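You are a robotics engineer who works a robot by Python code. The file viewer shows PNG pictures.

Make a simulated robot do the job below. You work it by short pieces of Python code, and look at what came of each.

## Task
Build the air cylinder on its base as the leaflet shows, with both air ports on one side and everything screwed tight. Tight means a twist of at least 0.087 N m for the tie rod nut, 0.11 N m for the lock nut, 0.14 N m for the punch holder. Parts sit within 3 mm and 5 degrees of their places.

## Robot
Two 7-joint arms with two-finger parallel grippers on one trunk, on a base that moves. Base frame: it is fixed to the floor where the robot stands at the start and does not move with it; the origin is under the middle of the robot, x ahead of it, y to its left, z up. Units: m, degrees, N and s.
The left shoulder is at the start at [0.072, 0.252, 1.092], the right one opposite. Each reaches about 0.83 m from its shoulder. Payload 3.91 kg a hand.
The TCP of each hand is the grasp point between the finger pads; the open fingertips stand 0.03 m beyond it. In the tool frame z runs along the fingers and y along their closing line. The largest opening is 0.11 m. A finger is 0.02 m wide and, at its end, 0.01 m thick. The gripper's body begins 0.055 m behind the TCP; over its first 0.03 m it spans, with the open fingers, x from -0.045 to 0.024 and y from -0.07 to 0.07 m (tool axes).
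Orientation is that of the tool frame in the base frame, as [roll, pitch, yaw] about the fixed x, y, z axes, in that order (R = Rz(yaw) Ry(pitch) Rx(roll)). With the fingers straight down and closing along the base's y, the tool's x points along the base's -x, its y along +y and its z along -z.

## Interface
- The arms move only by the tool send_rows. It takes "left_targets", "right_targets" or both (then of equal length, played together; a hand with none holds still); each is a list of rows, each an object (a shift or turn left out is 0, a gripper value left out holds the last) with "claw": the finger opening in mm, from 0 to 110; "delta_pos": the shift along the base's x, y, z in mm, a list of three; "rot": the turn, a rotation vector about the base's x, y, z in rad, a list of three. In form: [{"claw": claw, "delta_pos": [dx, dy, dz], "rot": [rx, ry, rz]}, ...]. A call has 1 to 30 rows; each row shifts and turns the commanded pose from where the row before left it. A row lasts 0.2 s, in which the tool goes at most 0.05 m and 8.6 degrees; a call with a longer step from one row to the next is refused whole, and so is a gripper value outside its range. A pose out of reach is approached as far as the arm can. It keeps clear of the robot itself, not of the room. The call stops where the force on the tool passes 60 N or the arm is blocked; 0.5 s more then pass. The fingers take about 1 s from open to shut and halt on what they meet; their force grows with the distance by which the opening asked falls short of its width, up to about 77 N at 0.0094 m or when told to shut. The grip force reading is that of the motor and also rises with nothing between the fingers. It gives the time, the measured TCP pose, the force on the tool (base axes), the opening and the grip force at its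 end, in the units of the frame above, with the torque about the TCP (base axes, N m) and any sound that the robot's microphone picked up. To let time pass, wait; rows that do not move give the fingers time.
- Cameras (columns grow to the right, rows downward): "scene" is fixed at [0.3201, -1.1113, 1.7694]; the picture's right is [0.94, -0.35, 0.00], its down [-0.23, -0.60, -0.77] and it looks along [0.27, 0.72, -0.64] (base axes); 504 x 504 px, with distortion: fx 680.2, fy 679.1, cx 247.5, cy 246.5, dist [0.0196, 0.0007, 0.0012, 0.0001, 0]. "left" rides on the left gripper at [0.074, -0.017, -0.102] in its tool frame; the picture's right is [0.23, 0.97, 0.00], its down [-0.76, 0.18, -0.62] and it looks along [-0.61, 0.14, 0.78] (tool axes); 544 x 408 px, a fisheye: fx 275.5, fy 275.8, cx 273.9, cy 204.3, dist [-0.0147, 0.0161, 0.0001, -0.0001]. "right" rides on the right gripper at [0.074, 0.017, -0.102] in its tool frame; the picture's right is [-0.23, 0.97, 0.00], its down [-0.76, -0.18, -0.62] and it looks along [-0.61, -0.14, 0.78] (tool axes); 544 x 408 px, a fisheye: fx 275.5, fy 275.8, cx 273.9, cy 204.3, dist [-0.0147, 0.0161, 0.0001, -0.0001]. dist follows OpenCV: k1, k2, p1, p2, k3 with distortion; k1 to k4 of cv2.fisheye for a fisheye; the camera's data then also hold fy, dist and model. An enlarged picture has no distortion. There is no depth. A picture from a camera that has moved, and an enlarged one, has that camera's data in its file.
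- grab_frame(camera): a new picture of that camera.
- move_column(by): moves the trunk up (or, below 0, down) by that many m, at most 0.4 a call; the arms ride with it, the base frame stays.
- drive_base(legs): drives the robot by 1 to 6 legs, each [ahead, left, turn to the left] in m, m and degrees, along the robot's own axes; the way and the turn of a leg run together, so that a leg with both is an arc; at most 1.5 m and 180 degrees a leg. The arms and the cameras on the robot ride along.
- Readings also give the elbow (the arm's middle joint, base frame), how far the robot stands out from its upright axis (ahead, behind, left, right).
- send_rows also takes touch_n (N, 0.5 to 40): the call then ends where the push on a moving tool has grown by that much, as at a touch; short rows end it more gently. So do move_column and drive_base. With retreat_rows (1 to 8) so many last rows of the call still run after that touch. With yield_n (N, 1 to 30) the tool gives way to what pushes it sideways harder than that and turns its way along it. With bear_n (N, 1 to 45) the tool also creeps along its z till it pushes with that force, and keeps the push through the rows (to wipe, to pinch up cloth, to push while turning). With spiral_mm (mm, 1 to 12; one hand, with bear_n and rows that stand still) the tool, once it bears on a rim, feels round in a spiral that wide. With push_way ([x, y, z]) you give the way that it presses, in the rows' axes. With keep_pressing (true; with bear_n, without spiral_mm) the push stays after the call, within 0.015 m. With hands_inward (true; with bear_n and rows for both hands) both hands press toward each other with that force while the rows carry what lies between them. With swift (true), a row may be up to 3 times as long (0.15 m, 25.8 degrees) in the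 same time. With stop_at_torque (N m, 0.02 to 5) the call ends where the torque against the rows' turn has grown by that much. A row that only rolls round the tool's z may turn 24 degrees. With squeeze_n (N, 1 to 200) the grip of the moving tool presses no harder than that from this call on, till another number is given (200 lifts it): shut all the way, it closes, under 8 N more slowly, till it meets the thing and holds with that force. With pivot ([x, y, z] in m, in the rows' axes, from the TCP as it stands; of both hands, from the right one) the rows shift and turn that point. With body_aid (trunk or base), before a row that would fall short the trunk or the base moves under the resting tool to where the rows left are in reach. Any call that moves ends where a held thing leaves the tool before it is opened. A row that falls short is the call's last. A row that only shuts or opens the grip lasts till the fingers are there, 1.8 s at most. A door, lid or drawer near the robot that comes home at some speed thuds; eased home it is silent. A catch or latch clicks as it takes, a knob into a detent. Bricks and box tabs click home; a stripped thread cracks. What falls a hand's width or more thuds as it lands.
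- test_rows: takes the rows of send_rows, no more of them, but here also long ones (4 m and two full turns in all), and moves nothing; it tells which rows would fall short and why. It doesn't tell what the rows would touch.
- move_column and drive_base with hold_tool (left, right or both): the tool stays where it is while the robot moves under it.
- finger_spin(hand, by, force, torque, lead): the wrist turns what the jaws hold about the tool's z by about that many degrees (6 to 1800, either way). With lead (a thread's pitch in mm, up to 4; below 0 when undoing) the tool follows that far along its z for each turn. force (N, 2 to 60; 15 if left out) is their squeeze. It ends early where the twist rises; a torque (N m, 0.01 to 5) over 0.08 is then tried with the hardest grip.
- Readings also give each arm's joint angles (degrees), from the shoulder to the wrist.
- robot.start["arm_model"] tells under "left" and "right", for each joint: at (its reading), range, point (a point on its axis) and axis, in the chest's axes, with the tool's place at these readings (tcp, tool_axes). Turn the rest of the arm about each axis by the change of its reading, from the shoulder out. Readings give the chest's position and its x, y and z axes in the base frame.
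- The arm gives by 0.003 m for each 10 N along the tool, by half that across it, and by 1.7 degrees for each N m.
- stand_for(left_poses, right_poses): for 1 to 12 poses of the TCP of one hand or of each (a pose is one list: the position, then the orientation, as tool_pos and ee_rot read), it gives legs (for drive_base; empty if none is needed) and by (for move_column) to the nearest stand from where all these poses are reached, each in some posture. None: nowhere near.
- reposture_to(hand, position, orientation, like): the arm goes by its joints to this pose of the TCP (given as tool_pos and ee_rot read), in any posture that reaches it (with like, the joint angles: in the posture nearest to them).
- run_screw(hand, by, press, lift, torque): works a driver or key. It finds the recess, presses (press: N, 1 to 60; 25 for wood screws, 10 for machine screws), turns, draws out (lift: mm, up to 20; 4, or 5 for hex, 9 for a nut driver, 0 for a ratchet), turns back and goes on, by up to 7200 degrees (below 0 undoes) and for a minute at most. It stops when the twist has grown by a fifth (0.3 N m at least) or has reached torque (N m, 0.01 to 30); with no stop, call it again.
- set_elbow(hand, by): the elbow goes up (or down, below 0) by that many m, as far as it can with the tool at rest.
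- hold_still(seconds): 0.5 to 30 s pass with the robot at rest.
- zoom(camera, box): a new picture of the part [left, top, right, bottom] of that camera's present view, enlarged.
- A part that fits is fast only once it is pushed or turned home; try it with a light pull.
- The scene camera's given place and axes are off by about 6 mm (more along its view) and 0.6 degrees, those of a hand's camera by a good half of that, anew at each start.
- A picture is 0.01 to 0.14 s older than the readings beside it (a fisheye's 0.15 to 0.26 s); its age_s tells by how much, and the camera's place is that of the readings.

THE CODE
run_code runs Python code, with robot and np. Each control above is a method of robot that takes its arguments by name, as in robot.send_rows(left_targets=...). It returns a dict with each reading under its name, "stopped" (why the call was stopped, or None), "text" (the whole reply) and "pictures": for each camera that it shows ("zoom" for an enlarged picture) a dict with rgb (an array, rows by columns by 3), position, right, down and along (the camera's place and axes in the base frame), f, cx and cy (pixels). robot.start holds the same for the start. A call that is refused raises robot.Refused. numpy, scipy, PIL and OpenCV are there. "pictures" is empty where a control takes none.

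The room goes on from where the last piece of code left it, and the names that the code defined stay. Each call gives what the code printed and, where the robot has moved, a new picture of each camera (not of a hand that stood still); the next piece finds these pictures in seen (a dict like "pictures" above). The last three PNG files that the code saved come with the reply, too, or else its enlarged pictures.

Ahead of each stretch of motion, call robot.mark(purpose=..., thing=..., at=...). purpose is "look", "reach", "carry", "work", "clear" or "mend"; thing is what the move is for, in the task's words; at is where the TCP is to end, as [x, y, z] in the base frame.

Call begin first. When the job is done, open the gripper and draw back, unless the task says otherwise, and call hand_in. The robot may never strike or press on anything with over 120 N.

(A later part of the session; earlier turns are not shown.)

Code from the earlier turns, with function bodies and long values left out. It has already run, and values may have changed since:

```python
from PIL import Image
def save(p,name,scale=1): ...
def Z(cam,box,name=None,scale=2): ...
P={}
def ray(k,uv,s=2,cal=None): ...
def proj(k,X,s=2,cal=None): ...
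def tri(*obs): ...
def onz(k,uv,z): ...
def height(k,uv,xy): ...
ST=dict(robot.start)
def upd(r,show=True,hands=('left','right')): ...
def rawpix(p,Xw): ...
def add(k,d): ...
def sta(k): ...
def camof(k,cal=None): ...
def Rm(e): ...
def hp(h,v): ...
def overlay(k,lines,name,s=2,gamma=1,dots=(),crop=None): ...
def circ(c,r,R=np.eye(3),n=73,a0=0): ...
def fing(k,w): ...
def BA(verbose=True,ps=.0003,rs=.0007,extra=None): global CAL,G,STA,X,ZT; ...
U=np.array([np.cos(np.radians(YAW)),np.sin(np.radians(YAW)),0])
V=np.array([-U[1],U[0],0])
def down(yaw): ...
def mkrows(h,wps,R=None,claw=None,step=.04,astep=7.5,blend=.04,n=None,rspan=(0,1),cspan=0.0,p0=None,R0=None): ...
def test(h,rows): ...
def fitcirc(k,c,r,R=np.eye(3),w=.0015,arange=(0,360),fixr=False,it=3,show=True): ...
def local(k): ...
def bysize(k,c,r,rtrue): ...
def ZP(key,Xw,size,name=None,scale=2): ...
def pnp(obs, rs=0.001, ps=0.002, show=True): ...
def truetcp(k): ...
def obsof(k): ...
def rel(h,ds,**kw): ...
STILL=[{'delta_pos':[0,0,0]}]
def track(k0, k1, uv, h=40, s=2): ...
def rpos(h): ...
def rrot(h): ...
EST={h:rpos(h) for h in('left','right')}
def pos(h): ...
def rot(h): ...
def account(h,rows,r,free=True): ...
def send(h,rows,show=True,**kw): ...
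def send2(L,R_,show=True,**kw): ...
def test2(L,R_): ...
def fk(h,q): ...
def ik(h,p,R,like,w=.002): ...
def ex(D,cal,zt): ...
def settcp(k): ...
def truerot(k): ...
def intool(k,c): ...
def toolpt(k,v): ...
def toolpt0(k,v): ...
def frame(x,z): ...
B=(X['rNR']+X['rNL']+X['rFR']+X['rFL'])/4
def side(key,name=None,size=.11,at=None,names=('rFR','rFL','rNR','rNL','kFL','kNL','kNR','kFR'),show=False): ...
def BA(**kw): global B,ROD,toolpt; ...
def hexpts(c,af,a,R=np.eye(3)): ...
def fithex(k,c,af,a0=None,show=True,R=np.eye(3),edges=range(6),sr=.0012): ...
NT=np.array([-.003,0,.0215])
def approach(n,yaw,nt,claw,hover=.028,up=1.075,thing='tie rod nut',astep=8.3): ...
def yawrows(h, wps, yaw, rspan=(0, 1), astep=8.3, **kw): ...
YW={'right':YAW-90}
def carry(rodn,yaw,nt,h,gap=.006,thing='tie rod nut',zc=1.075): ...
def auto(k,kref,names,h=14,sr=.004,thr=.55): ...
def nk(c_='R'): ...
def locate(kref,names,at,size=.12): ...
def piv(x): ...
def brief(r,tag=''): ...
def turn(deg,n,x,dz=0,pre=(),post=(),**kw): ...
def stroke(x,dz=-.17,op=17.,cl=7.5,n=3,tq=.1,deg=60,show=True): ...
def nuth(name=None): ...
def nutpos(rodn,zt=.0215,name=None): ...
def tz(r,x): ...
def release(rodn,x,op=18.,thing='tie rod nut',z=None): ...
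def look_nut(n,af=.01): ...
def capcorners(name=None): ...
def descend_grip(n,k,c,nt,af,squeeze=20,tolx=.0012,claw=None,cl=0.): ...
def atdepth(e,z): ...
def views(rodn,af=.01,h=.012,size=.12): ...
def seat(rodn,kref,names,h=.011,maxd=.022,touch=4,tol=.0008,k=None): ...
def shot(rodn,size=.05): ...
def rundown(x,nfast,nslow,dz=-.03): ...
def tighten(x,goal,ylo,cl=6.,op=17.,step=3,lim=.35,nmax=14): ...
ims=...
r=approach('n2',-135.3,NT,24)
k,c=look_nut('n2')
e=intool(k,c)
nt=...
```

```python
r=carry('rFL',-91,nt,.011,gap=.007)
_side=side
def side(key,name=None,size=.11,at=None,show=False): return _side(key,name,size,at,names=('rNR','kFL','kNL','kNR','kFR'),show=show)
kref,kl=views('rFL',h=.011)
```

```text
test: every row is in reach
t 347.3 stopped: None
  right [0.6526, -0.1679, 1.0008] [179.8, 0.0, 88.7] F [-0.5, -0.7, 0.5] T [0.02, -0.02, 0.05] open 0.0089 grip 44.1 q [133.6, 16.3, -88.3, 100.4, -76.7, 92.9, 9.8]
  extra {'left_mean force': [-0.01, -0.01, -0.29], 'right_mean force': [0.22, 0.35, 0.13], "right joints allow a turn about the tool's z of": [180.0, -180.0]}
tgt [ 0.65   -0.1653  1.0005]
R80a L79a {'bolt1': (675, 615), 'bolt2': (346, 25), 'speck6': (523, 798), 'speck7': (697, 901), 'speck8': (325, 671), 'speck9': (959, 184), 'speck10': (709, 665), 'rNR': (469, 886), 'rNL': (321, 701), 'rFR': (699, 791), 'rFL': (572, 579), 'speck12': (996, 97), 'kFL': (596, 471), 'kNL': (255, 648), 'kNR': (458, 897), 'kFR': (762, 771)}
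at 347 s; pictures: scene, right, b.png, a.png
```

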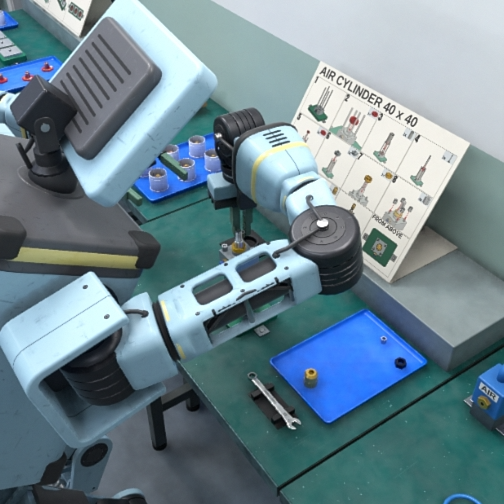

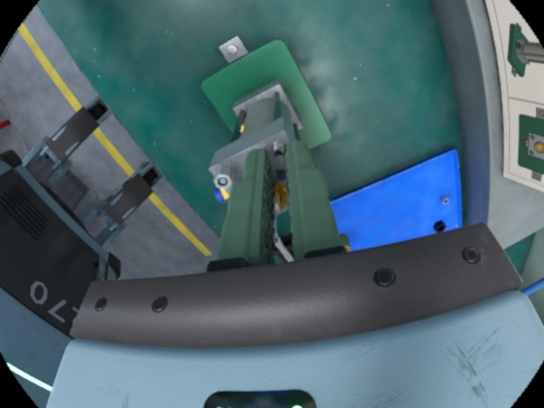

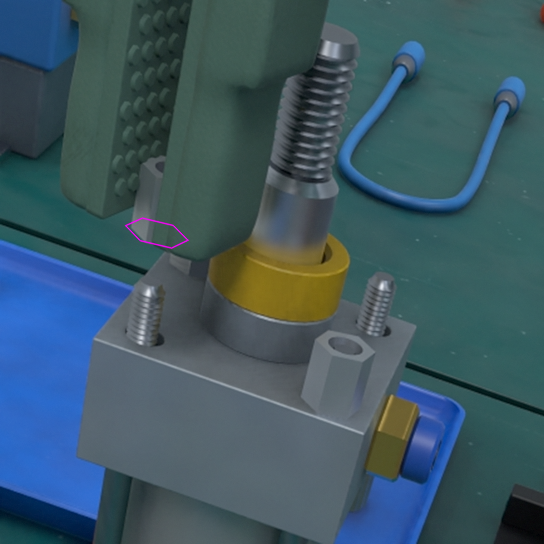

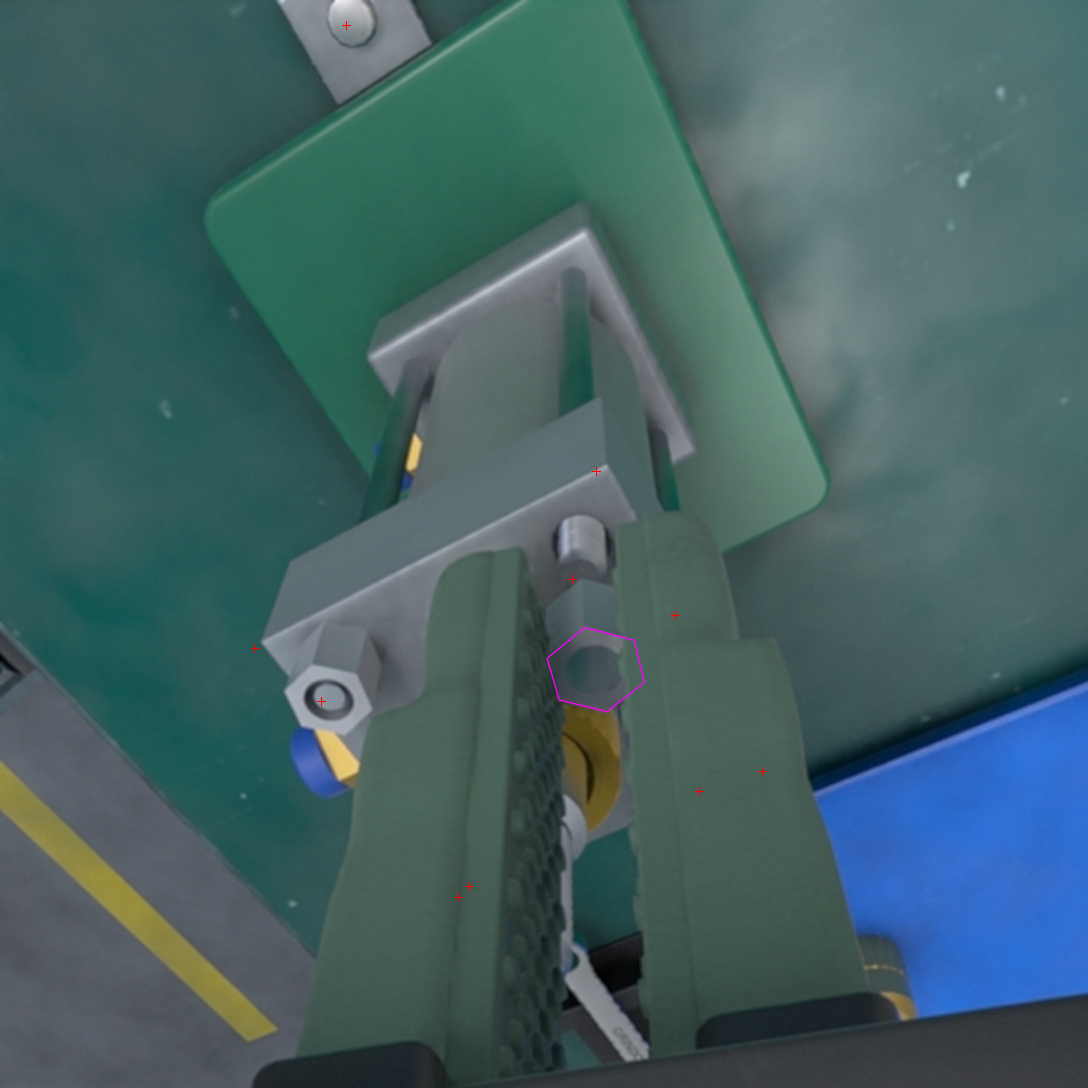

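```python
o=dict(bolt2=(351,22),speck9=(963,180),speck12=(1001,93),rNL=(329,697),kFL=(608,465),kNL=(262,644))
T=pnp({kref:o},rs=.002);EST['right']=T.copy();names=list(o);e=toolpt(kref,nt+[0,0,.011])-X['rFL'];print(e)
k2=kref[:-1]+'b';ZP(k2,X['rFL']-[0,0,.02],.15);kref=k2
c=toolpt(kref,nt);overlay(kl,[hexpts(c-[0,0,.011],.01,YW['right']+90),hexpts(c,.01,YW['right']+90)],'b.png',gamma=.8,s=4,crop=(350,550,950,1300),dots=[X['rFL']])
```

```text
pnp [ 0.9047  1.3626  1.3612 -1.4983  0.6505  0.6716] res [-0.3 -0.4  0.5  0.5  0.5 -0.1  0.5 -0.2 -2.1  0.4  0.5 -0.1]
[ 0.0007 -0.0028  0.0072]
at 347 s; pictures: b.png
```

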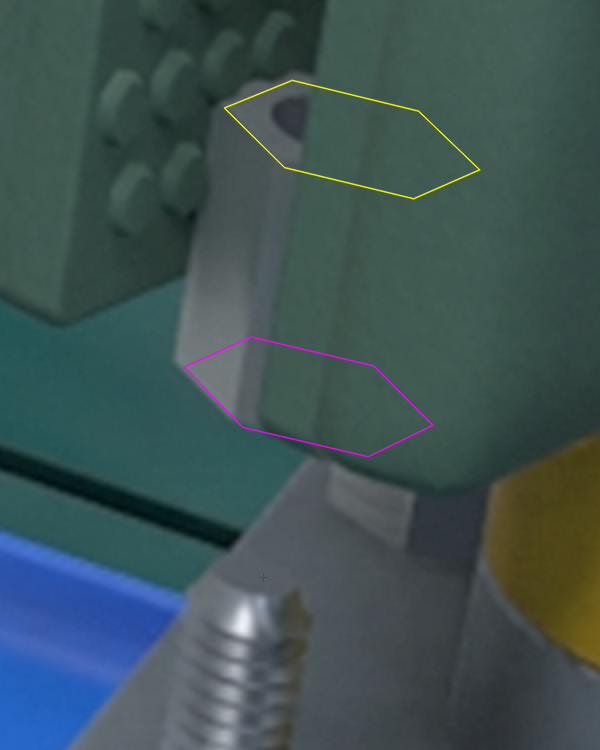

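```python
e=seat('rFL',kref,names,maxd=.015,tol=.001)
if e is not None and -.008<e[2]<-.004:
    robot.mark(purpose='work',thing='tie rod nut',at=(pos('right')-[0,0,.003]).tolist())
    r=turn(-60,6,nt[0],dz=-.2,pre=[{'delta_pos':[0,0,-.6]}],stop_at_torque=.12);brief(r)
    ims=[shot('rFL')]
    if not r['stopped']:
        r=rundown(nt[0],8,0,dz=-.14)
    ims.append(shot('rFL'));Image.fromarray(np.hstack(ims)).save('b.png');print(nutpos('rFL',name='a.png'))
```

```text
miss bolt2 0.24
pnp [-0.433  -0.1587  0.4316 -1.3266 -0.2201  1.3168] res [ 0.   0.5  0.1  0.2 -0.2  0.1  0.2 -0.1 -0.1 -0.4]
offset [0.0003 0.0008 0.0021]
STOP stopped in row 7 (right hand): the force on the tool changed by as much as was asked; the commanded pose now lies on the row's line, as far along as the tool got
seat t 350.1 p [0.6512, -0.1636, 0.9923] yaw -91.3 F [0.2, -1.6, 1.0] T [-0.05, 0.01, 0.02] open 0.0089 grip 44.2  stopped in row 7 (right hand): the force on the tool changed by as much as was asked; the commanded pose now l
miss bolt2 0.22
pnp [-0.6123  0.1119  1.2473 -1.4334  0.0751  0.6977] res [-0.   0.8  1.   0.5 -0.4 -0.2 -0.  -0.  -0.1 -0.5]
on by [ 0.0003  0.0008 -0.001 ]
at 350 s; pictures: scene, right, a.png
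```

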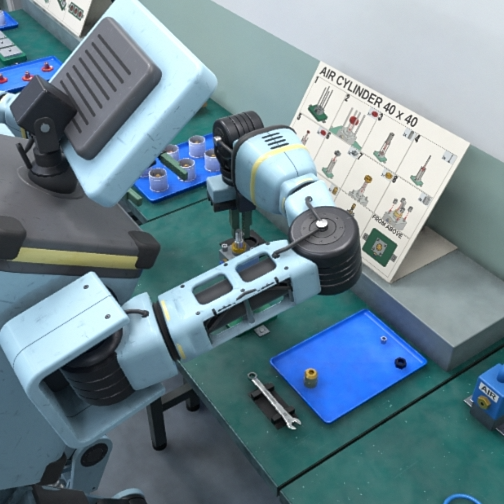

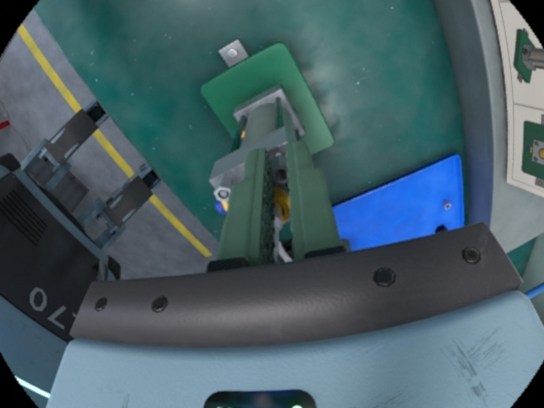

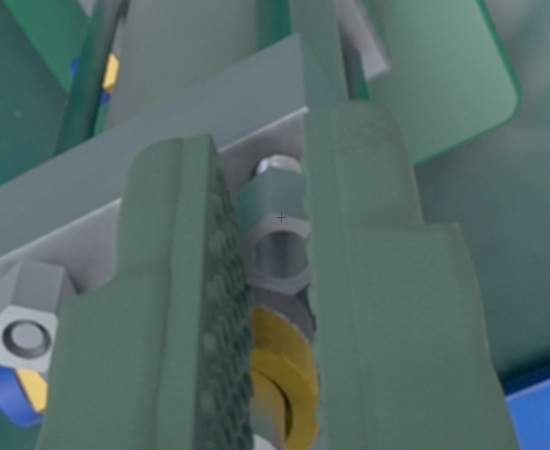

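```python
names.remove('bolt2')
r=send('right',[{'delta_pos':[-.2,-.7,0]}]+[{'delta_pos':[0,0,-1]}]*10,touch_n=5,show=False);brief(r)
k=locate(kref,names,X['rFL']);e=toolpt(k,nt+[0,0,.011])-X['rFL'];print(e)
if -.008<e[2]<-.004:
    robot.mark(purpose='work',thing='tie rod nut',at=(pos('right')-[0,0,.003]).tolist())
    r=turn(-60,6,nt[0],dz=-.2,pre=[{'delta_pos':[0,0,-.6]}],stop_at_torque=.12);brief(r)
    ims=[shot('rFL')]
    if not r['stopped']:
        r=rundown(nt[0],8,0,dz=-.14)
    ims.append(shot('rFL'));Image.fromarray(np.hstack(ims)).save('b.png');print(nutpos('rFL',name='a.png'))
```

```text
STOP stopped in row 10 (right hand): the force on the tool changed by as much as was asked; the commanded pose now lies on the row's line, as far along as the tool got
 t 352.6 p [0.6511, -0.1644, 0.986] yaw -91.3 F [-0.3, 0.0, 0.8] T [-0.05, 0.05, 0.0] open 0.0089 grip 44.5  stopped in row 10 (right hand): the force on the tool changed by as much as was asked; the commanded pose now 
pnp [-1.4819 -1.1279  0.2009 -1.6535 -0.2785  1.1448] res [-0.5  0.5 -0.4  1.3 -0.5  0.4  5.5 -2.1 -0.8  0. ]
[ 0.0002 -0.0002 -0.0067]
 t 354.6 p [0.6535, -0.1658, 0.9863] yaw -151.7 F [2.4, -0.6, 4.0] T [0.0, 0.04, 0.02] open 0.0089 grip 44.4  
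turn t 368.1 p [0.6555, -0.1663, 0.9853] yaw -151.6 F [2.9, -2.6, 0.8] T [0.0, -0.04, 0.01] open 0.0094 grip 18.4  
turn t 382.5 p [0.6557, -0.1662, 0.9859] yaw -151.4 F [2.8, -2.1, 0.5] T [-0.03, -0.03, 0.0] open 0.0095 grip 18.7  
[-0.0041  0.0001  0.0215]
at 382 s; pictures: scene, right, b.png, a.png
```

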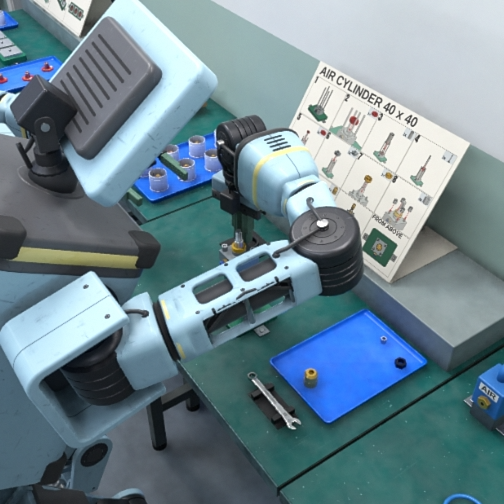

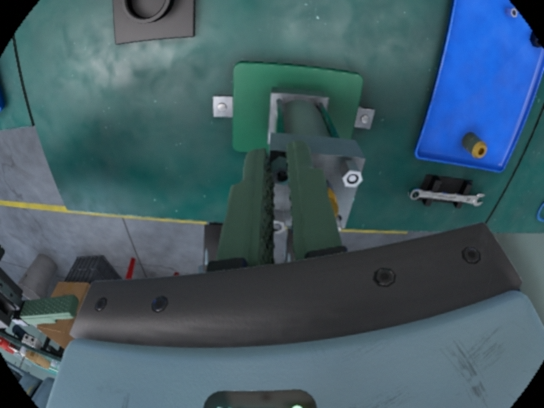

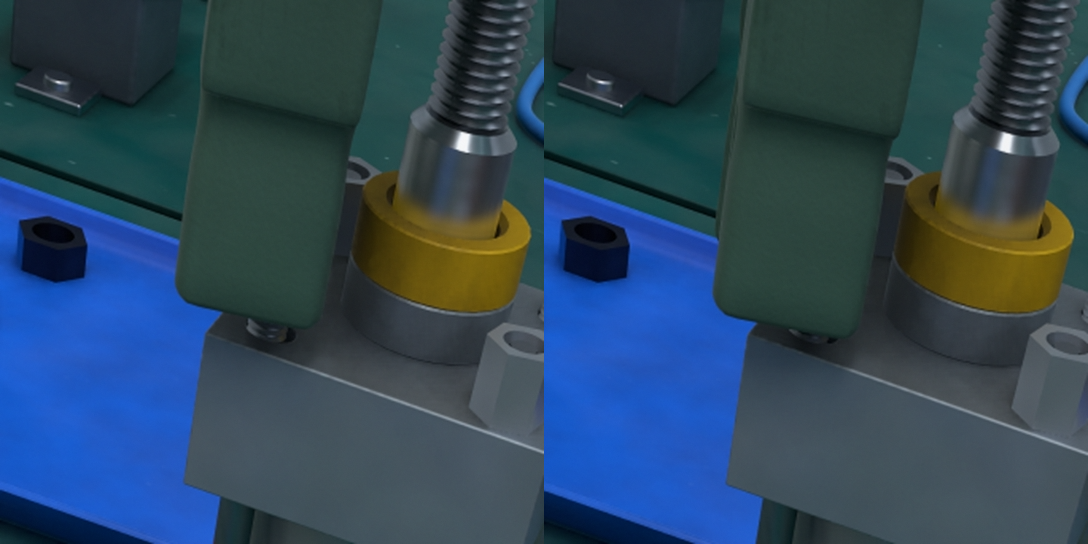

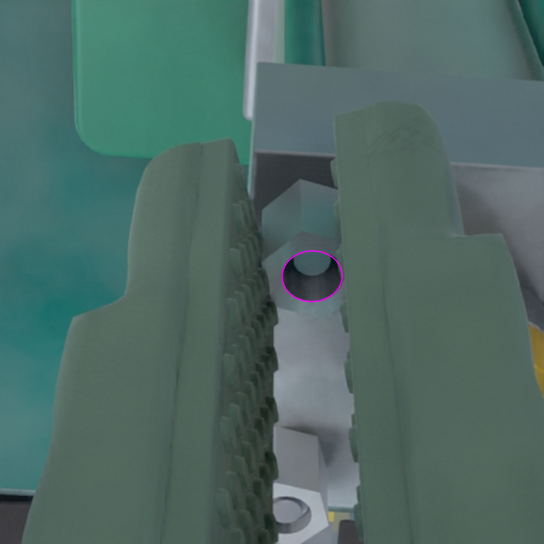

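```python
r=rundown(-.0033,13,7,dz=-.1)
if r['stopped'] and 'torque' in r['stopped']:
    nutpos('rFL',name='a.png')
    r=tighten(-.0033,.15,-151)
    nutpos('rFL',name='c.png')
```

```text
turn t 396.0 p [0.6548, -0.1655, 0.9857] yaw -151.3 F [5.9, 1.0, 2.2] T [0.01, -0.14, -0.02] open 0.0095 grip 19.7  
turn t 409.8 p [0.6539, -0.1669, 0.985] yaw -151.6 F [3.3, -0.1, 0.3] T [0.06, -0.08, 0.01] open 0.0095 grip 19.8  
turn t 423.9 p [0.6547, -0.1667, 0.9853] yaw -151.3 F [2.6, -1.2, 0.2] T [-0.04, -0.04, 0.04] open 0.0095 grip 19.7  
turn t 439.1 p [0.6518, -0.1634, 0.9845] yaw -106.0 F [0.0, -1.0, 0.7] T [-0.03, 0.0, -0.02] open 0.0095 grip 19.6  stopped in row 3 (right hand): the torque grew by the amount asked; the commanded pose is now the measured one
stroke 15
step 0.078 t 439.7 p [0.6521, -0.1634, 0.9845] yaw -108.8 F [0.7, 0.1, 0.6] T [-0.03, 0.01, 0.08] open 0.0095 grip 19.7  
step 0.079 t 440.5 p [0.6523, -0.1635, 0.9846] yaw -111.8 F [0.4, 0.2, -0.6] T [-0.07, -0.01, 0.08] open 0.0095 grip 19.7  
step 0.119 t 441.0 p [0.6534, -0.163, 0.9841] yaw -114.6 F [-0.1, -0.6, -0.4] T [-0.03, -0.02, 0.12] open 0.0095 grip 19.6  
step 0.138 t 441.5 p [0.6537, -0.1631, 0.9841] yaw -117.6 F [0.9, 0.2, 0.5] T [-0.03, 0.02, 0.14] open 0.0096 grip 20.3  
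step 0.142 t 442.2 p [0.6539, -0.1632, 0.984] yaw -120.9 F [2.1, -1.0, 3.0] T [-0.04, -0.03, 0.15] open 0.0097 grip 22.0  
step 0.154 t 442.7 p [0.6537, -0.1634, 0.9842] yaw -123.6 F [2.2, -0.1, 2.3] T [-0.01, -0.01, 0.16] open 0.01 grip 22.8
at 443 s; pictures: scene, right, a.png, c.png
```

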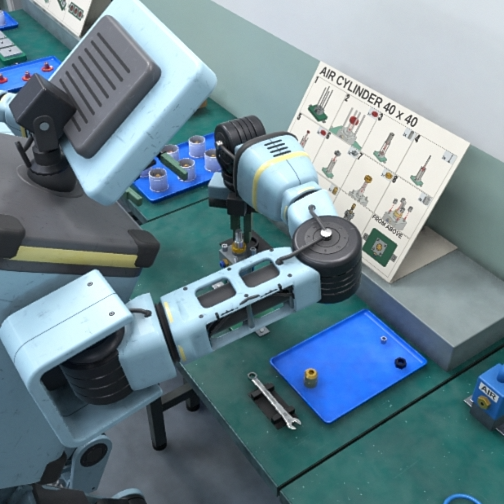

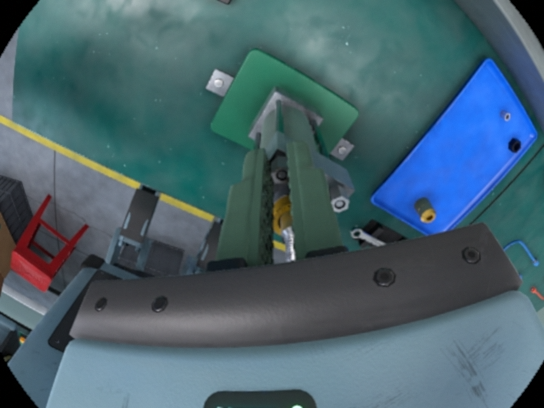

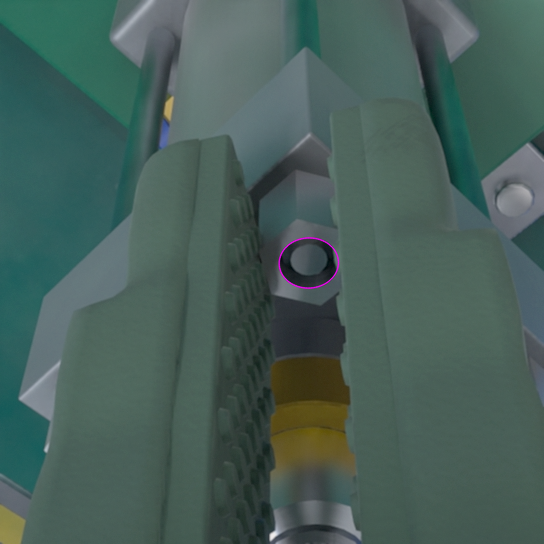

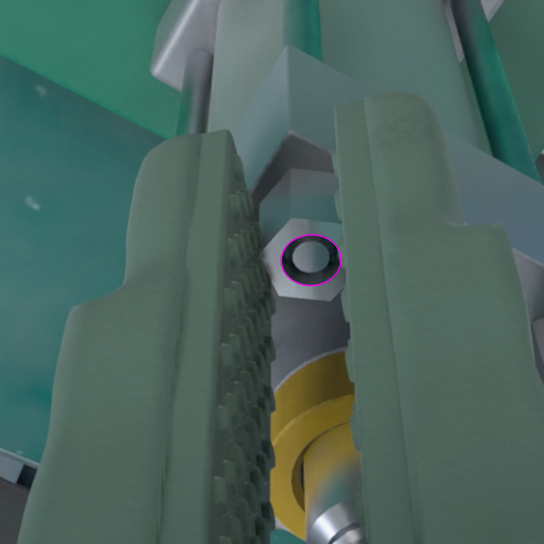

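```python
release('rFL',-.0035)
r=approach('n4',12.8,NT,24)
k,c=look_nut('n4')
capcorners()
e=intool(k,c)
if abs(e[1])<.006 and abs(e[0]-NT[0])<.006:
    nt=descend_grip('n4',k,c,NT,.01)
print(ik('right',X['rNR']+[0,0,.03],down(87),np.array(ST['right_joint angles'])))
kl=nk('L');ZP(kl,B,.08,'b.png',1)
```

```text
released t 443.3 p [0.6528, -0.1624, 0.9833] yaw -124.2 F [0.64, -0.46, 0.97] T [0.02, -0.01, 0.0] open 0.0177 grip 0.0  
test: every row is in reach
t 448.0 stopped: None
  right [0.8551, -0.3741, 0.8654] [-179.9, 0.0, -167.2] F [1.4, 0.0, 0.0] T [0.02, -0.03, -0.01] open 0.0237 grip 0.0 q [115.6, 39.8, -89.1, 80.5, -93.1, 87.5, -138.2]
  extra {'left_mean force': [0.27, -0.06, 0.16], 'right_mean force': [0.13, -0.2, -0.17], "right joints allow a turn about the tool's z of": [310.0, -30.0]}
R89a [ 0.8603 -0.3745  0.8164] flat normal 43.6 af 10.04 score 8.4
[-0.0043 -0.0007  0.0497] misaligned 0.6702916627667719
kNL 1.0 [0. 0. 0.]
kNR 1.0 [ 0.  0. -0.]
kFR 0.99 [0. 0. 0.]
R91a [ 0.8608 -0.3746  0.8166] flat normal 43.4 af 10.12 score 9.7
before grip [-0.0021  0.0009  0.0215] z 0.021643738438798077 0.020179667161286385 [0.2, 0.0, -0.19]
t 451.1 stopped: None
  right [0.8583, -0.3743, 0.8364] [180.0, 0.0, -167.2] F [-0.3, -0.5, -0.5] T [0.0, 0.01, 0.0] open 0.0095 grip 16.4 q [112.9, 39.2, -89.7, 78.8, -94.6, 84.7, -139.1]
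  extra {'left_mean force': [0.11, -0.07, 0.07], 'right_mean force': [-0.01, 0.08, 0.14], "right joints allow a turn about the tool's z of": [310.0, -30.0]}
R92a [ 0.8612 -0.3752  0.8164] flat normal 43.5 af 10.08 score 6.8
held [-0.0024  0.0002  0.0215]
(array([ 127.2682,   23.7722,  -81.9536,  113.8904,  -79.6236,   97.2579, -161.9045]), np.float64(0.0003493519191366125))
at 451 s; pictures: scene, right, a.png, b.png
```

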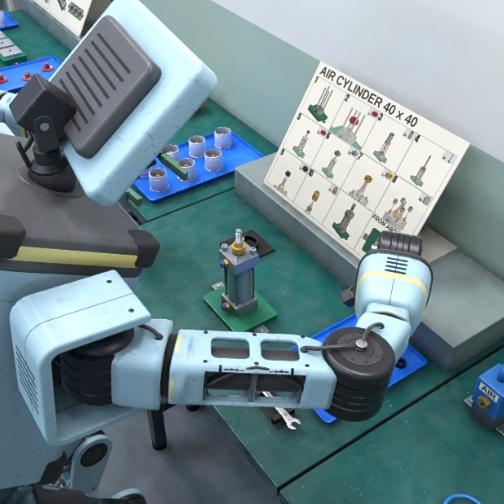

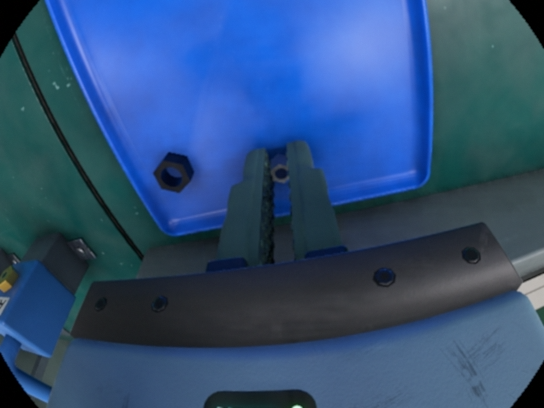

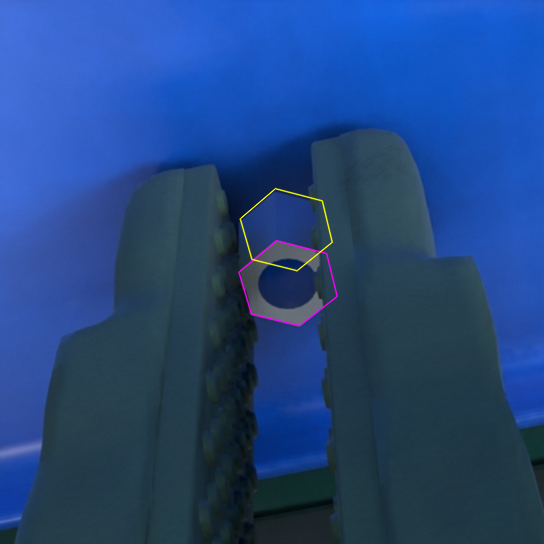

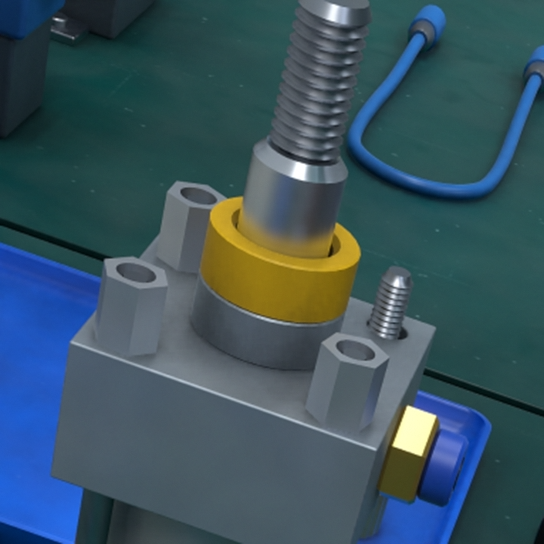

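```python
nt=atdepth(nt,.021)
r=carry('rNR',88,nt,.011,gap=.007)
kref,kl=views('rNR',h=.011,size=.14)
```

```text
test: every row is in reach
t 455.4 stopped: None
  right [0.6239, -0.2156, 1.0034] [179.8, 0.0, -92.1] F [0.5, -0.2, 0.5] T [0.0, 0.0, 0.02] open 0.0095 grip 16.4 q [130.1, 24.1, -83.2, 113.1, -77.1, 96.2, -163.8]
  extra {'left_mean force': [-0.19, 0.43, 0.21], 'right_mean force': [-0.08, 0.31, 0.18], "right joints allow a turn about the tool's z of": [350.0, -10.0]}
tgt [ 0.6227 -0.2164  1.    ]
R95a L94a {'speck1': (535, 1022), 'speck2': (717, 775), 'bolt1': (370, 137), 'bolt2': (643, 619), 'speck3': (790, 876), 'speck8': (778, 17), 'speck9': (231, 529), 'speck10': (315, 35), 'rNR': (563, 590), 'rNL': (668, 762), 'rFR': (359, 692), 'rFL': (480, 843), 'speck12': (227, 577), 'kFL': (470, 844), 'kNL': (720, 735), 'kNR': (581, 488), 'kFR': (302, 638)}
at 455 s; pictures: scene, right, b.png, a.png
```

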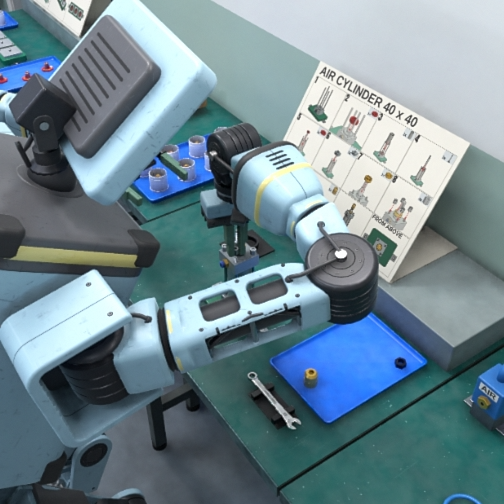

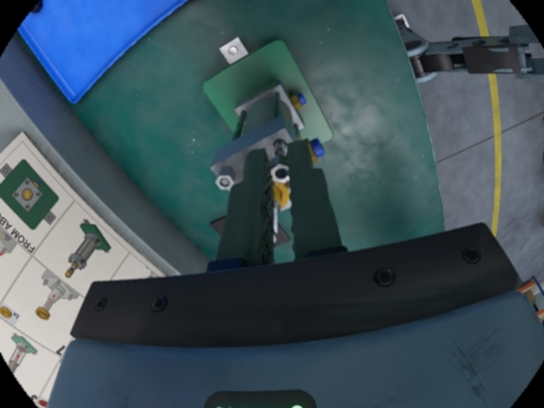

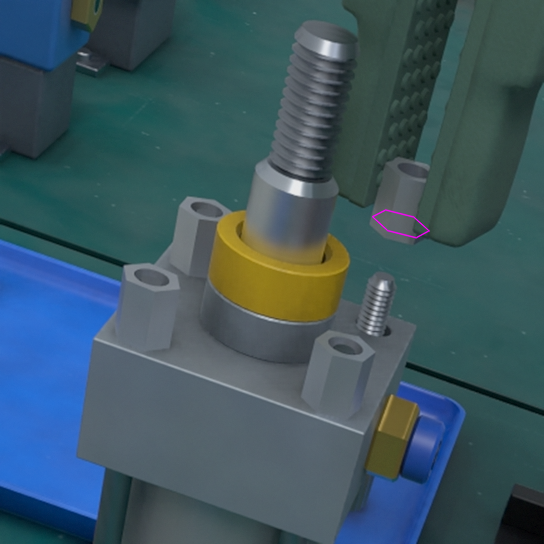

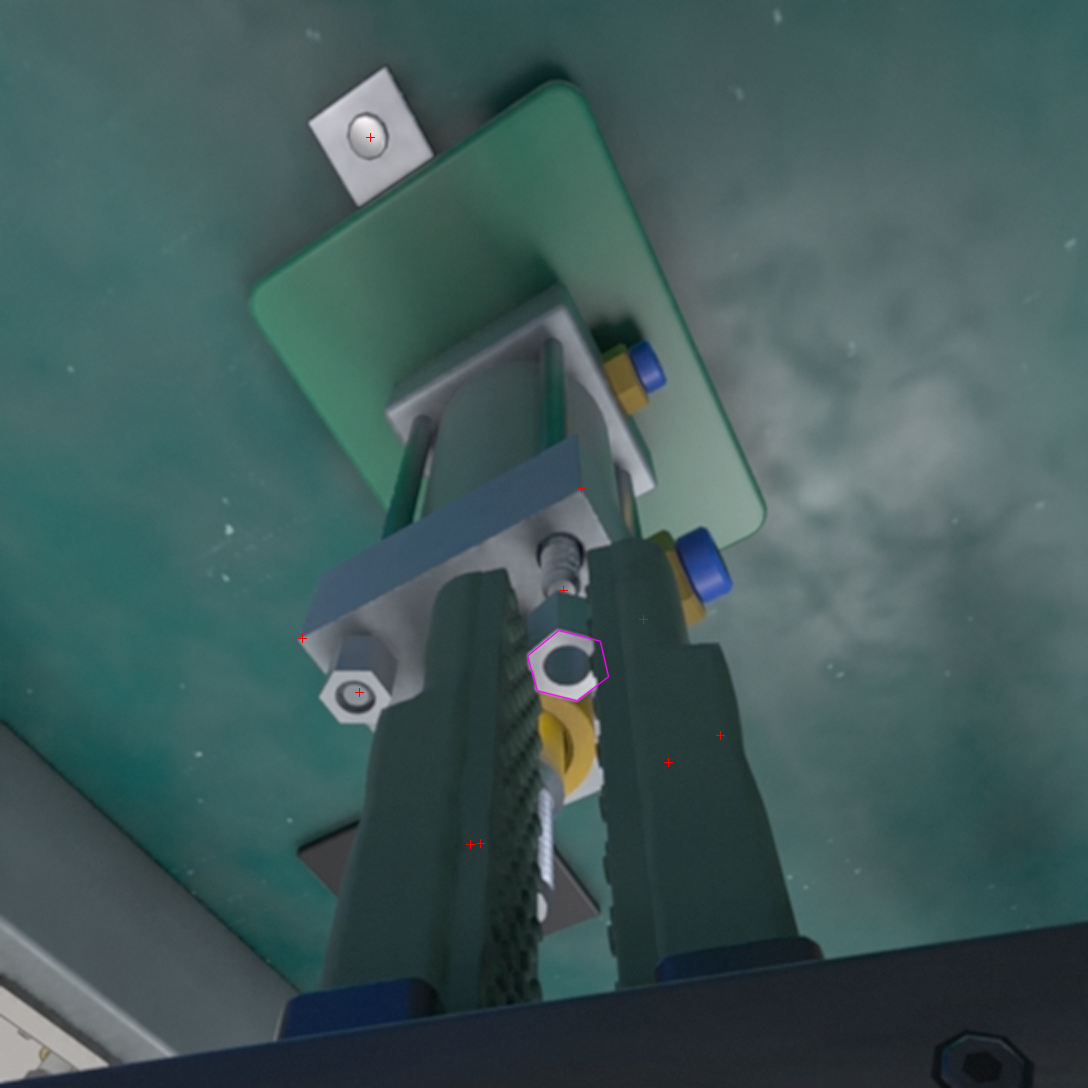

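```python
o=dict(bolt1=(368,136),speck9=(229,530),speck12=(226,578),speck10=(314,35),rFR=(356,694),kFR=(301,639),kNR=(581,490))
T=pnp({kref:o},rs=.002);EST['right']=T.copy();names=[n for n in o if n!='speck10']
c,rr=fitcirc(kref,toolpt(kref,nt),.00325,w=.0008,fixr=True)
q=tri((kref,proj(kref,c)),(kl,(825,339)));print(q,intool(kref,q[0]),nt)
nt=atdepth(intool(kref,c),intool(kref,q[0])[2]);print(nt,toolpt(kref,nt+[0,0,.011])-X['rNR'])
e=seat('rNR',kref,names,maxd=.015,tol=.0007)
ZP(nk('L'),B,.08,'b.png',1);
```

```text
pnp [-0.0988  0.643   0.0149  0.03   -0.366   0.5925] res [ 0.4  0.6  0.2 -0.7 -0.2 -0.1 -0.  -0.1  1.2  0.3 -0.9  0.7 -0.4 -1. ]
R95a c [ 0.6223 -0.2142  0.9816] dia mm 6.5 res 0.035 uv [566.974  665.4285]
(array([ 0.6226, -0.2138,  0.981 ]), [0.2, 0.2]) [-0.0023 -0.0001  0.0215] [-0.002   0.0002  0.021 ]
[-0.0023  0.0001  0.0215] [-0.0002  0.0005  0.009 ]
miss bolt1 0.33
pnp [-0.181   0.6658  0.1492  0.4201  0.2622  0.5809] res [ 0.6  0.1  0.5  0.1 -0.4  0.3 -0.2 -0.4  0.1 -0.1]
offset [ 0.0003 -0.0009  0.002 ]
miss bolt1 0.39
pnp [-0.2315  0.2352  0.19    0.4922  0.1048  1.1538] res [ 0.2  0.2  0.2  0.3 -0.4 -0.2 -0.2 -0.6  0.3  0.5]
offset [0.0009 0.0006 0.0023]
miss bolt1 0.36
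pnp [-0.3278  0.1441  0.0257  1.307   0.8123 -0.4582] res [ 0.1  0.4  0.1  0.2 -0.3 -0.1 -0.2 -0.3  0.4  0.1]
offset [-0.0008  0.0001  0.0023]
at 458 s; pictures: scene, right, b.png
```

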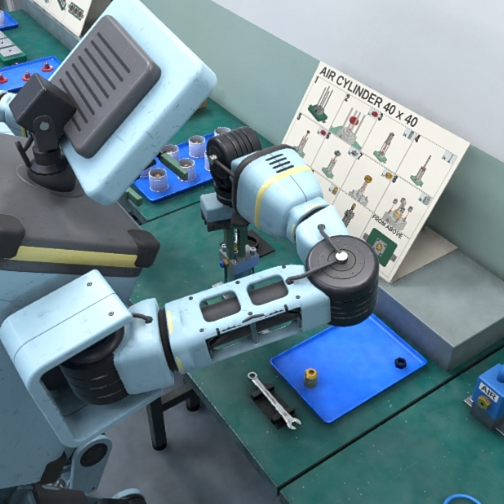

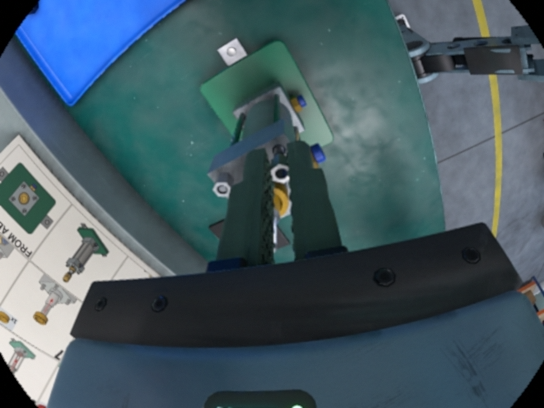

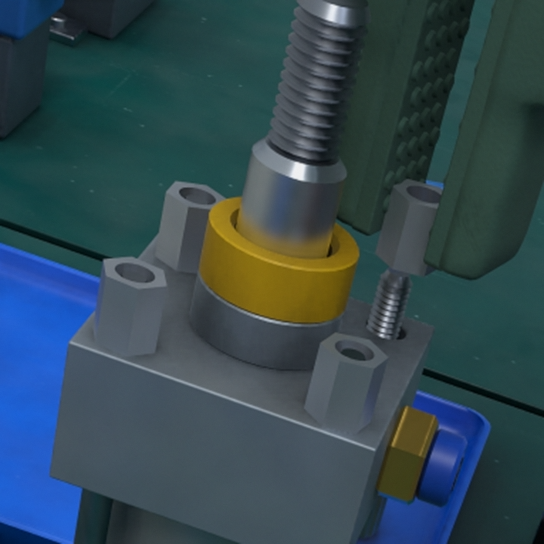

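```python
names.remove('bolt1')
r=send('right',[{'delta_pos':[.35,0,-1]}]+[{'delta_pos':[0,0,-1]}]*13,touch_n=6.5,show=False);brief(r)
k=locate(kref,names,X['rNR']);e=toolpt(k,nt+[0,0,.011])-X['rNR'];print(e)
if -.008<e[2]<-.004:
    robot.mark(purpose='work',thing='tie rod nut',at=(pos('right')-[0,0,.003]).tolist())
    r=turn(-60,6,nt[0],dz=-.2,pre=[{'delta_pos':[0,0,-.6]}],stop_at_torque=.12);brief(r)
    ims=[shot('rNR')]
    if not r['stopped']:
        r=rundown(nt[0],8,0,dz=-.14)
    ims.append(shot('rNR'));Image.fromarray(np.hstack(ims)).save('b.png');print(nutpos('rNR',name='a.png'))
```

```text
STOP stopped in row 11 (right hand): the force on the tool changed by as much as was asked; the commanded pose now lies on the row's line, as far along as the tool got
 t 460.9 p [0.6227, -0.2171, 0.9873] yaw 87.9 F [0.3, -0.9, 0.2] T [0.03, -0.02, 0.0] open 0.0095 grip 16.6  stopped in row 11 (right hand): the force on the tool changed by as much as was asked; the commanded pose now 
pnp [-0.5248  0.6312 -0.2672  1.047  -0.8482 -0.462 ] res [ 0.5  0.5  0.4  0.4 -0.1  0.2 -0.2  0.2 -0.1 -0.9]
[ 0.      0.0001 -0.0061]
 t 462.7 p [0.6204, -0.2153, 0.9863] yaw 28.0 F [3.1, -0.4, 0.5] T [-0.01, -0.12, 0.02] open 0.0095 grip 16.5  
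turn t 475.8 p [0.6207, -0.2154, 0.9878] yaw 27.8 F [-0.3, 0.1, 1.8] T [0.02, 0.02, 0.03] open 0.0095 grip 18.9  
turn t 489.1 p [0.6219, -0.2148, 0.9853] yaw 27.8 F [2.5, 0.0, 0.7] T [0.02, -0.04, 0.01] open 0.0095 grip 19.8  
[-0.0014  0.      0.0215]
at 489 s; pictures: scene, right, b.png, a.png
```

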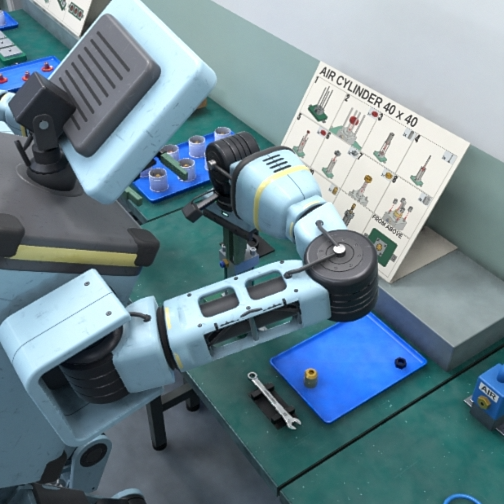

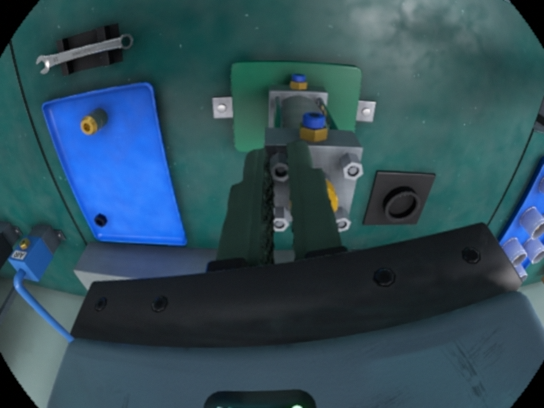

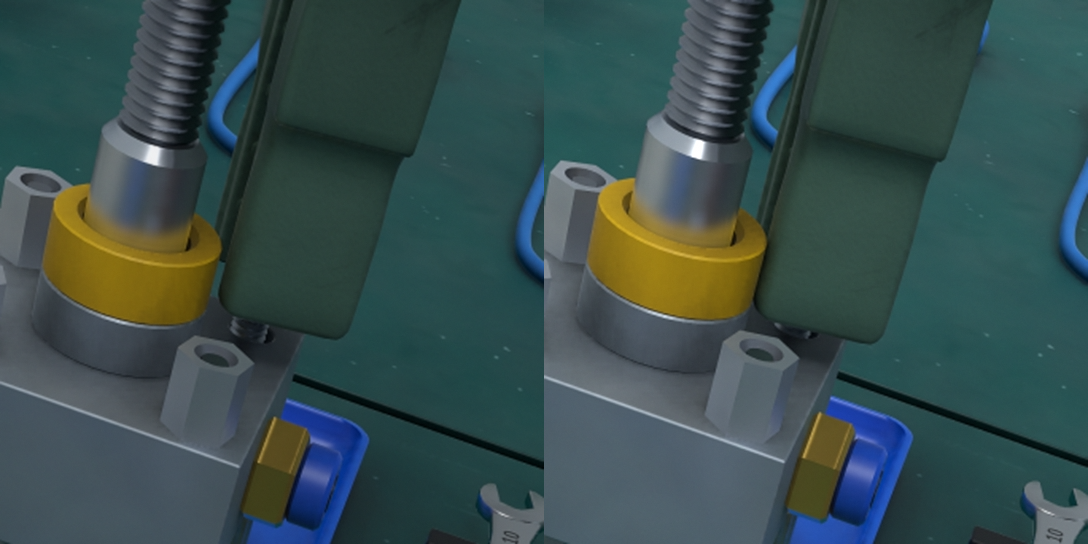

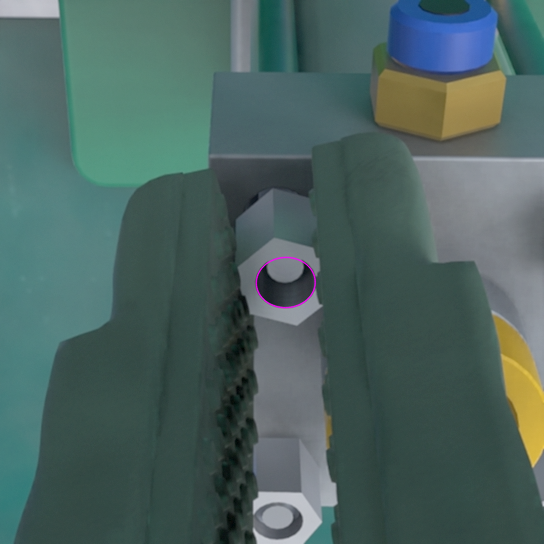

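```python
out=(X['rNR']-B)/np.linalg.norm(X['rNR']-B)
r=turn(60,3,-.0023,pre=[{'claw':17.}],post=[{'delta_pos':[out[0]*.9,out[1]*.9,-.2]},{'claw':7.5}]);r=turn(-60,3,-.0025,stop_at_torque=.1);brief(r);print(nutpos('rNR'))
r=rundown(-.0025,12,7,dz=-.1)
if r['stopped'] and 'torque' in r['stopped']:
    print(nutpos('rNR',name='a.png'))
    r=tighten(-.0025,.15,28)
    nutpos('rNR',name='c.png')
```

```text
t 492.4 p [0.6203, -0.2152, 0.9873] yaw 27.7 F [2.8, 1.5, 3.6] T [-0.04, -0.11, 0.03] open 0.0095 grip 19.1  
[-0.0016  0.0002  0.0215]
turn t 506.6 p [0.6207, -0.2156, 0.9844] yaw 27.7 F [-1.8, -1.7, 0.1] T [-0.07, 0.02, 0.02] open 0.0094 grip 20.0  
turn t 519.6 p [0.6201, -0.2152, 0.9848] yaw 27.9 F [-0.4, 1.4, -0.1] T [0.0, 0.02, -0.04] open 0.0095 grip 19.7  
turn t 533.4 p [0.6224, -0.2149, 0.9833] yaw 28.0 F [2.0, 1.1, -0.1] T [-0.01, -0.05, -0.01] open 0.0095 grip 16.7  
turn t 544.8 p [0.6231, -0.217, 0.9851] yaw 74.0 F [1.8, -0.6, 0.0] T [-0.04, -0.04, -0.06] open 0.0095 grip 20.1  stopped in row 3 (right hand): the torque grew by the amount asked; the commanded pose is now the measured one
stroke 14
[-0.0011  0.0003  0.0215]
step 0.112 t 545.5 p [0.6231, -0.2169, 0.9851] yaw 71.5 F [-2.8, 2.2, -0.7] T [0.01, 0.03, 0.12] open 0.0095 grip 19.8  
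step 0.128 t 546.0 p [0.623, -0.2169, 0.9851] yaw 68.5 F [-1.0, -0.6, 0.4] T [0.0, 0.06, 0.13] open 0.0095 grip 20.2  
step 0.151 t 546.6 p [0.6228, -0.2169, 0.9851] yaw 65.6 F [-3.3, 1.1, 0.5] T [-0.01, 0.08, 0.16] open 0.0096 grip 20.7
at 547 s; pictures: scene, right, a.png, c.png
```

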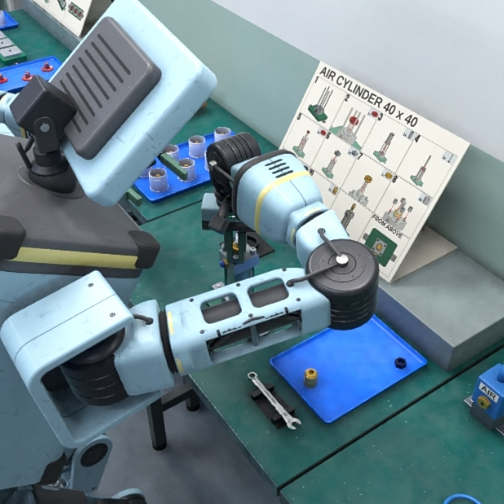

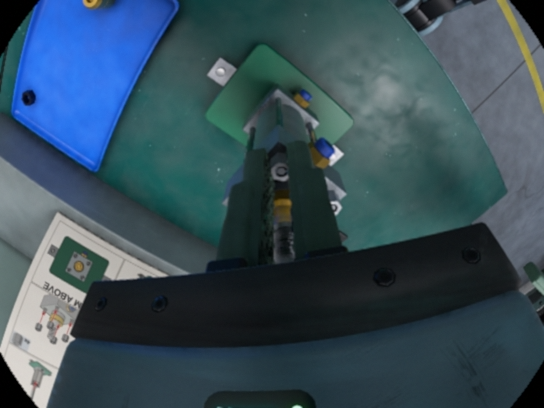

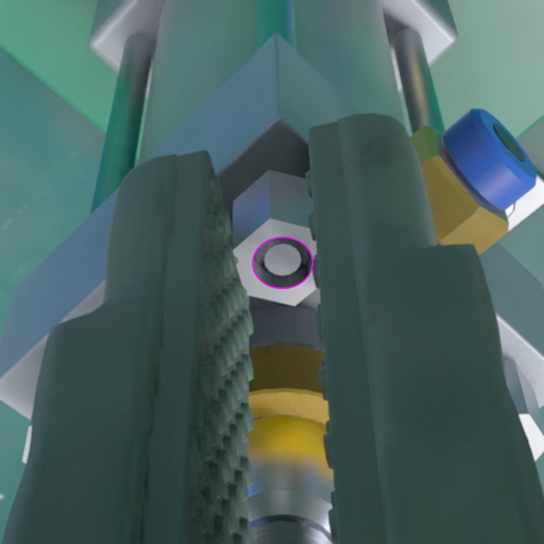

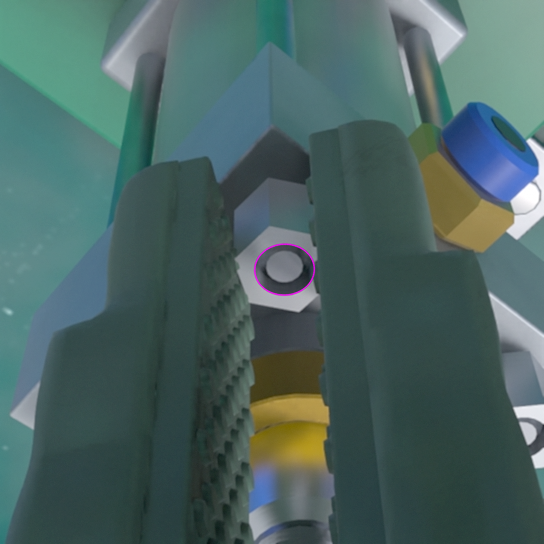

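```python
LK=X['lock']
def fprint(c,yaw,w,z):
    R=down(yaw);return [np.r_[c[:2],z]+R.apply([[.01,s*w/2,0],[.01,s*(w/2+.01),0],[-.01,s*(w/2+.01),0],[-.01,s*w/2,0],[.01,s*w/2,0]]) for s in(1,-1)]
print(tri(('R20b',(520,792)),('S_tray',(955,487)),('L1c',(392,843))))
for uv in[(222,950),(236,950),(262,950),(400,1042),(400,1062),(400,1072)]: q=onz('R1b',uv,.81)-LK;print(uv,round(q@U,4),round(q@V,4))
a=overlay('R1b',fprint(LK,-47,.028,.8075)+fprint(LK,13,.028,.8075),None,s=4,crop=(380,1660,1000,2176))
b=overlay('R20b',fprint(LK,-47,.028,.8075)+fprint(LK,13,.028,.8075),None,s=2,crop=(200,350,820,866))
Image.fromarray(np.hstack([a,b])).save('a.png')
```

```text
(array([ 0.9075, -0.4482,  0.8112]), [0.9, 1.7, 1.8])
(222, 950) -0.004 -0.0273
(236, 950) -0.0032 -0.0239
(262, 950) -0.0017 -0.0176
(400, 1042) 0.0364 0.0116
(400, 1062) 0.0433 0.0106
(400, 1072) 0.0467 0.0101
at 547 s; pictures: a.png
```

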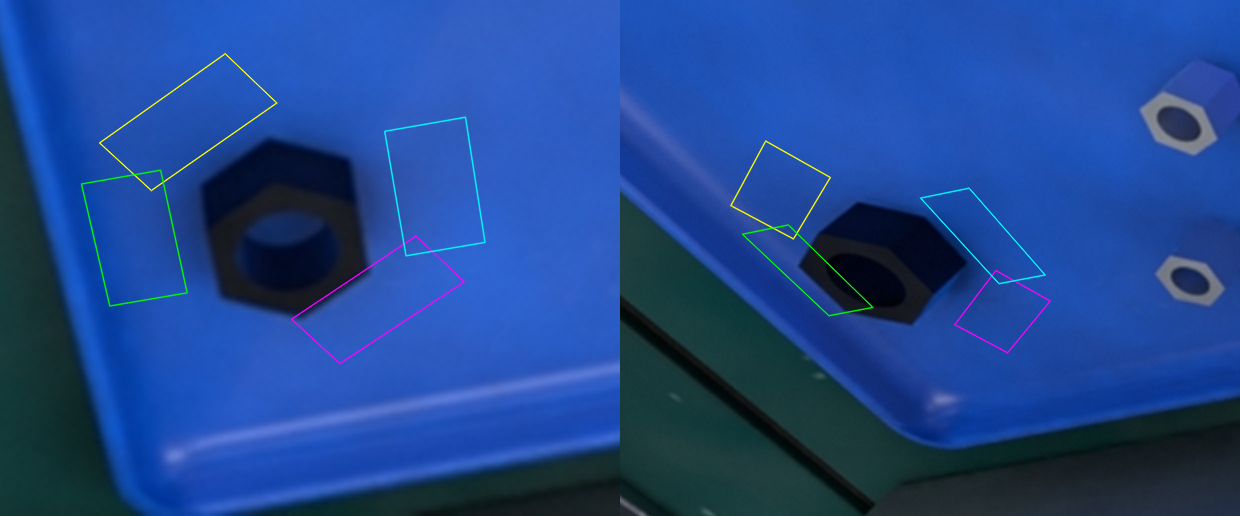

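```python
release('rNR',-.0012)
LT=np.array([0,0,.0225])
r=approach('lock',-47,LT,29,thing='lock nut')
k,c=look_nut('lock',.019)
ZP(nk('L'),B,.08,'b.png',1);ZP('S200',B+[0,0,.01],.12,'c.png')
```

```text
released t 547.6 p [0.6238, -0.2167, 0.9864] yaw 65.0 F [-1.37, 0.61, -0.13] T [-0.04, 0.0, -0.04] open 0.0185 grip 0.1  
test: every row is in reach
t 551.5 stopped: None
  right [0.8598, -0.4331, 0.8652] [180.0, -0.1, 133.1] F [0.2, 0.3, -0.6] T [0.02, -0.03, 0.02] open 0.0295 grip 0.1 q [118.7, 47.2, -93.9, 82.4, -90.3, 84.7, -83.9]
  extra {'left_mean force': [0.51, -0.39, 0.0], 'right_mean force': [0.29, 0.36, 0.11], "right joints allow a turn about the tool's z of": [250.0, -80.0]}
R107a [ 0.8619 -0.434   0.8154] flat normal 43.3 af 18.93 score 8.3
[-0.0006  0.0023  0.0494] misaligned 0.2763554975218767
at 552 s; pictures: scene, right, a.png, b.png, c.png
```

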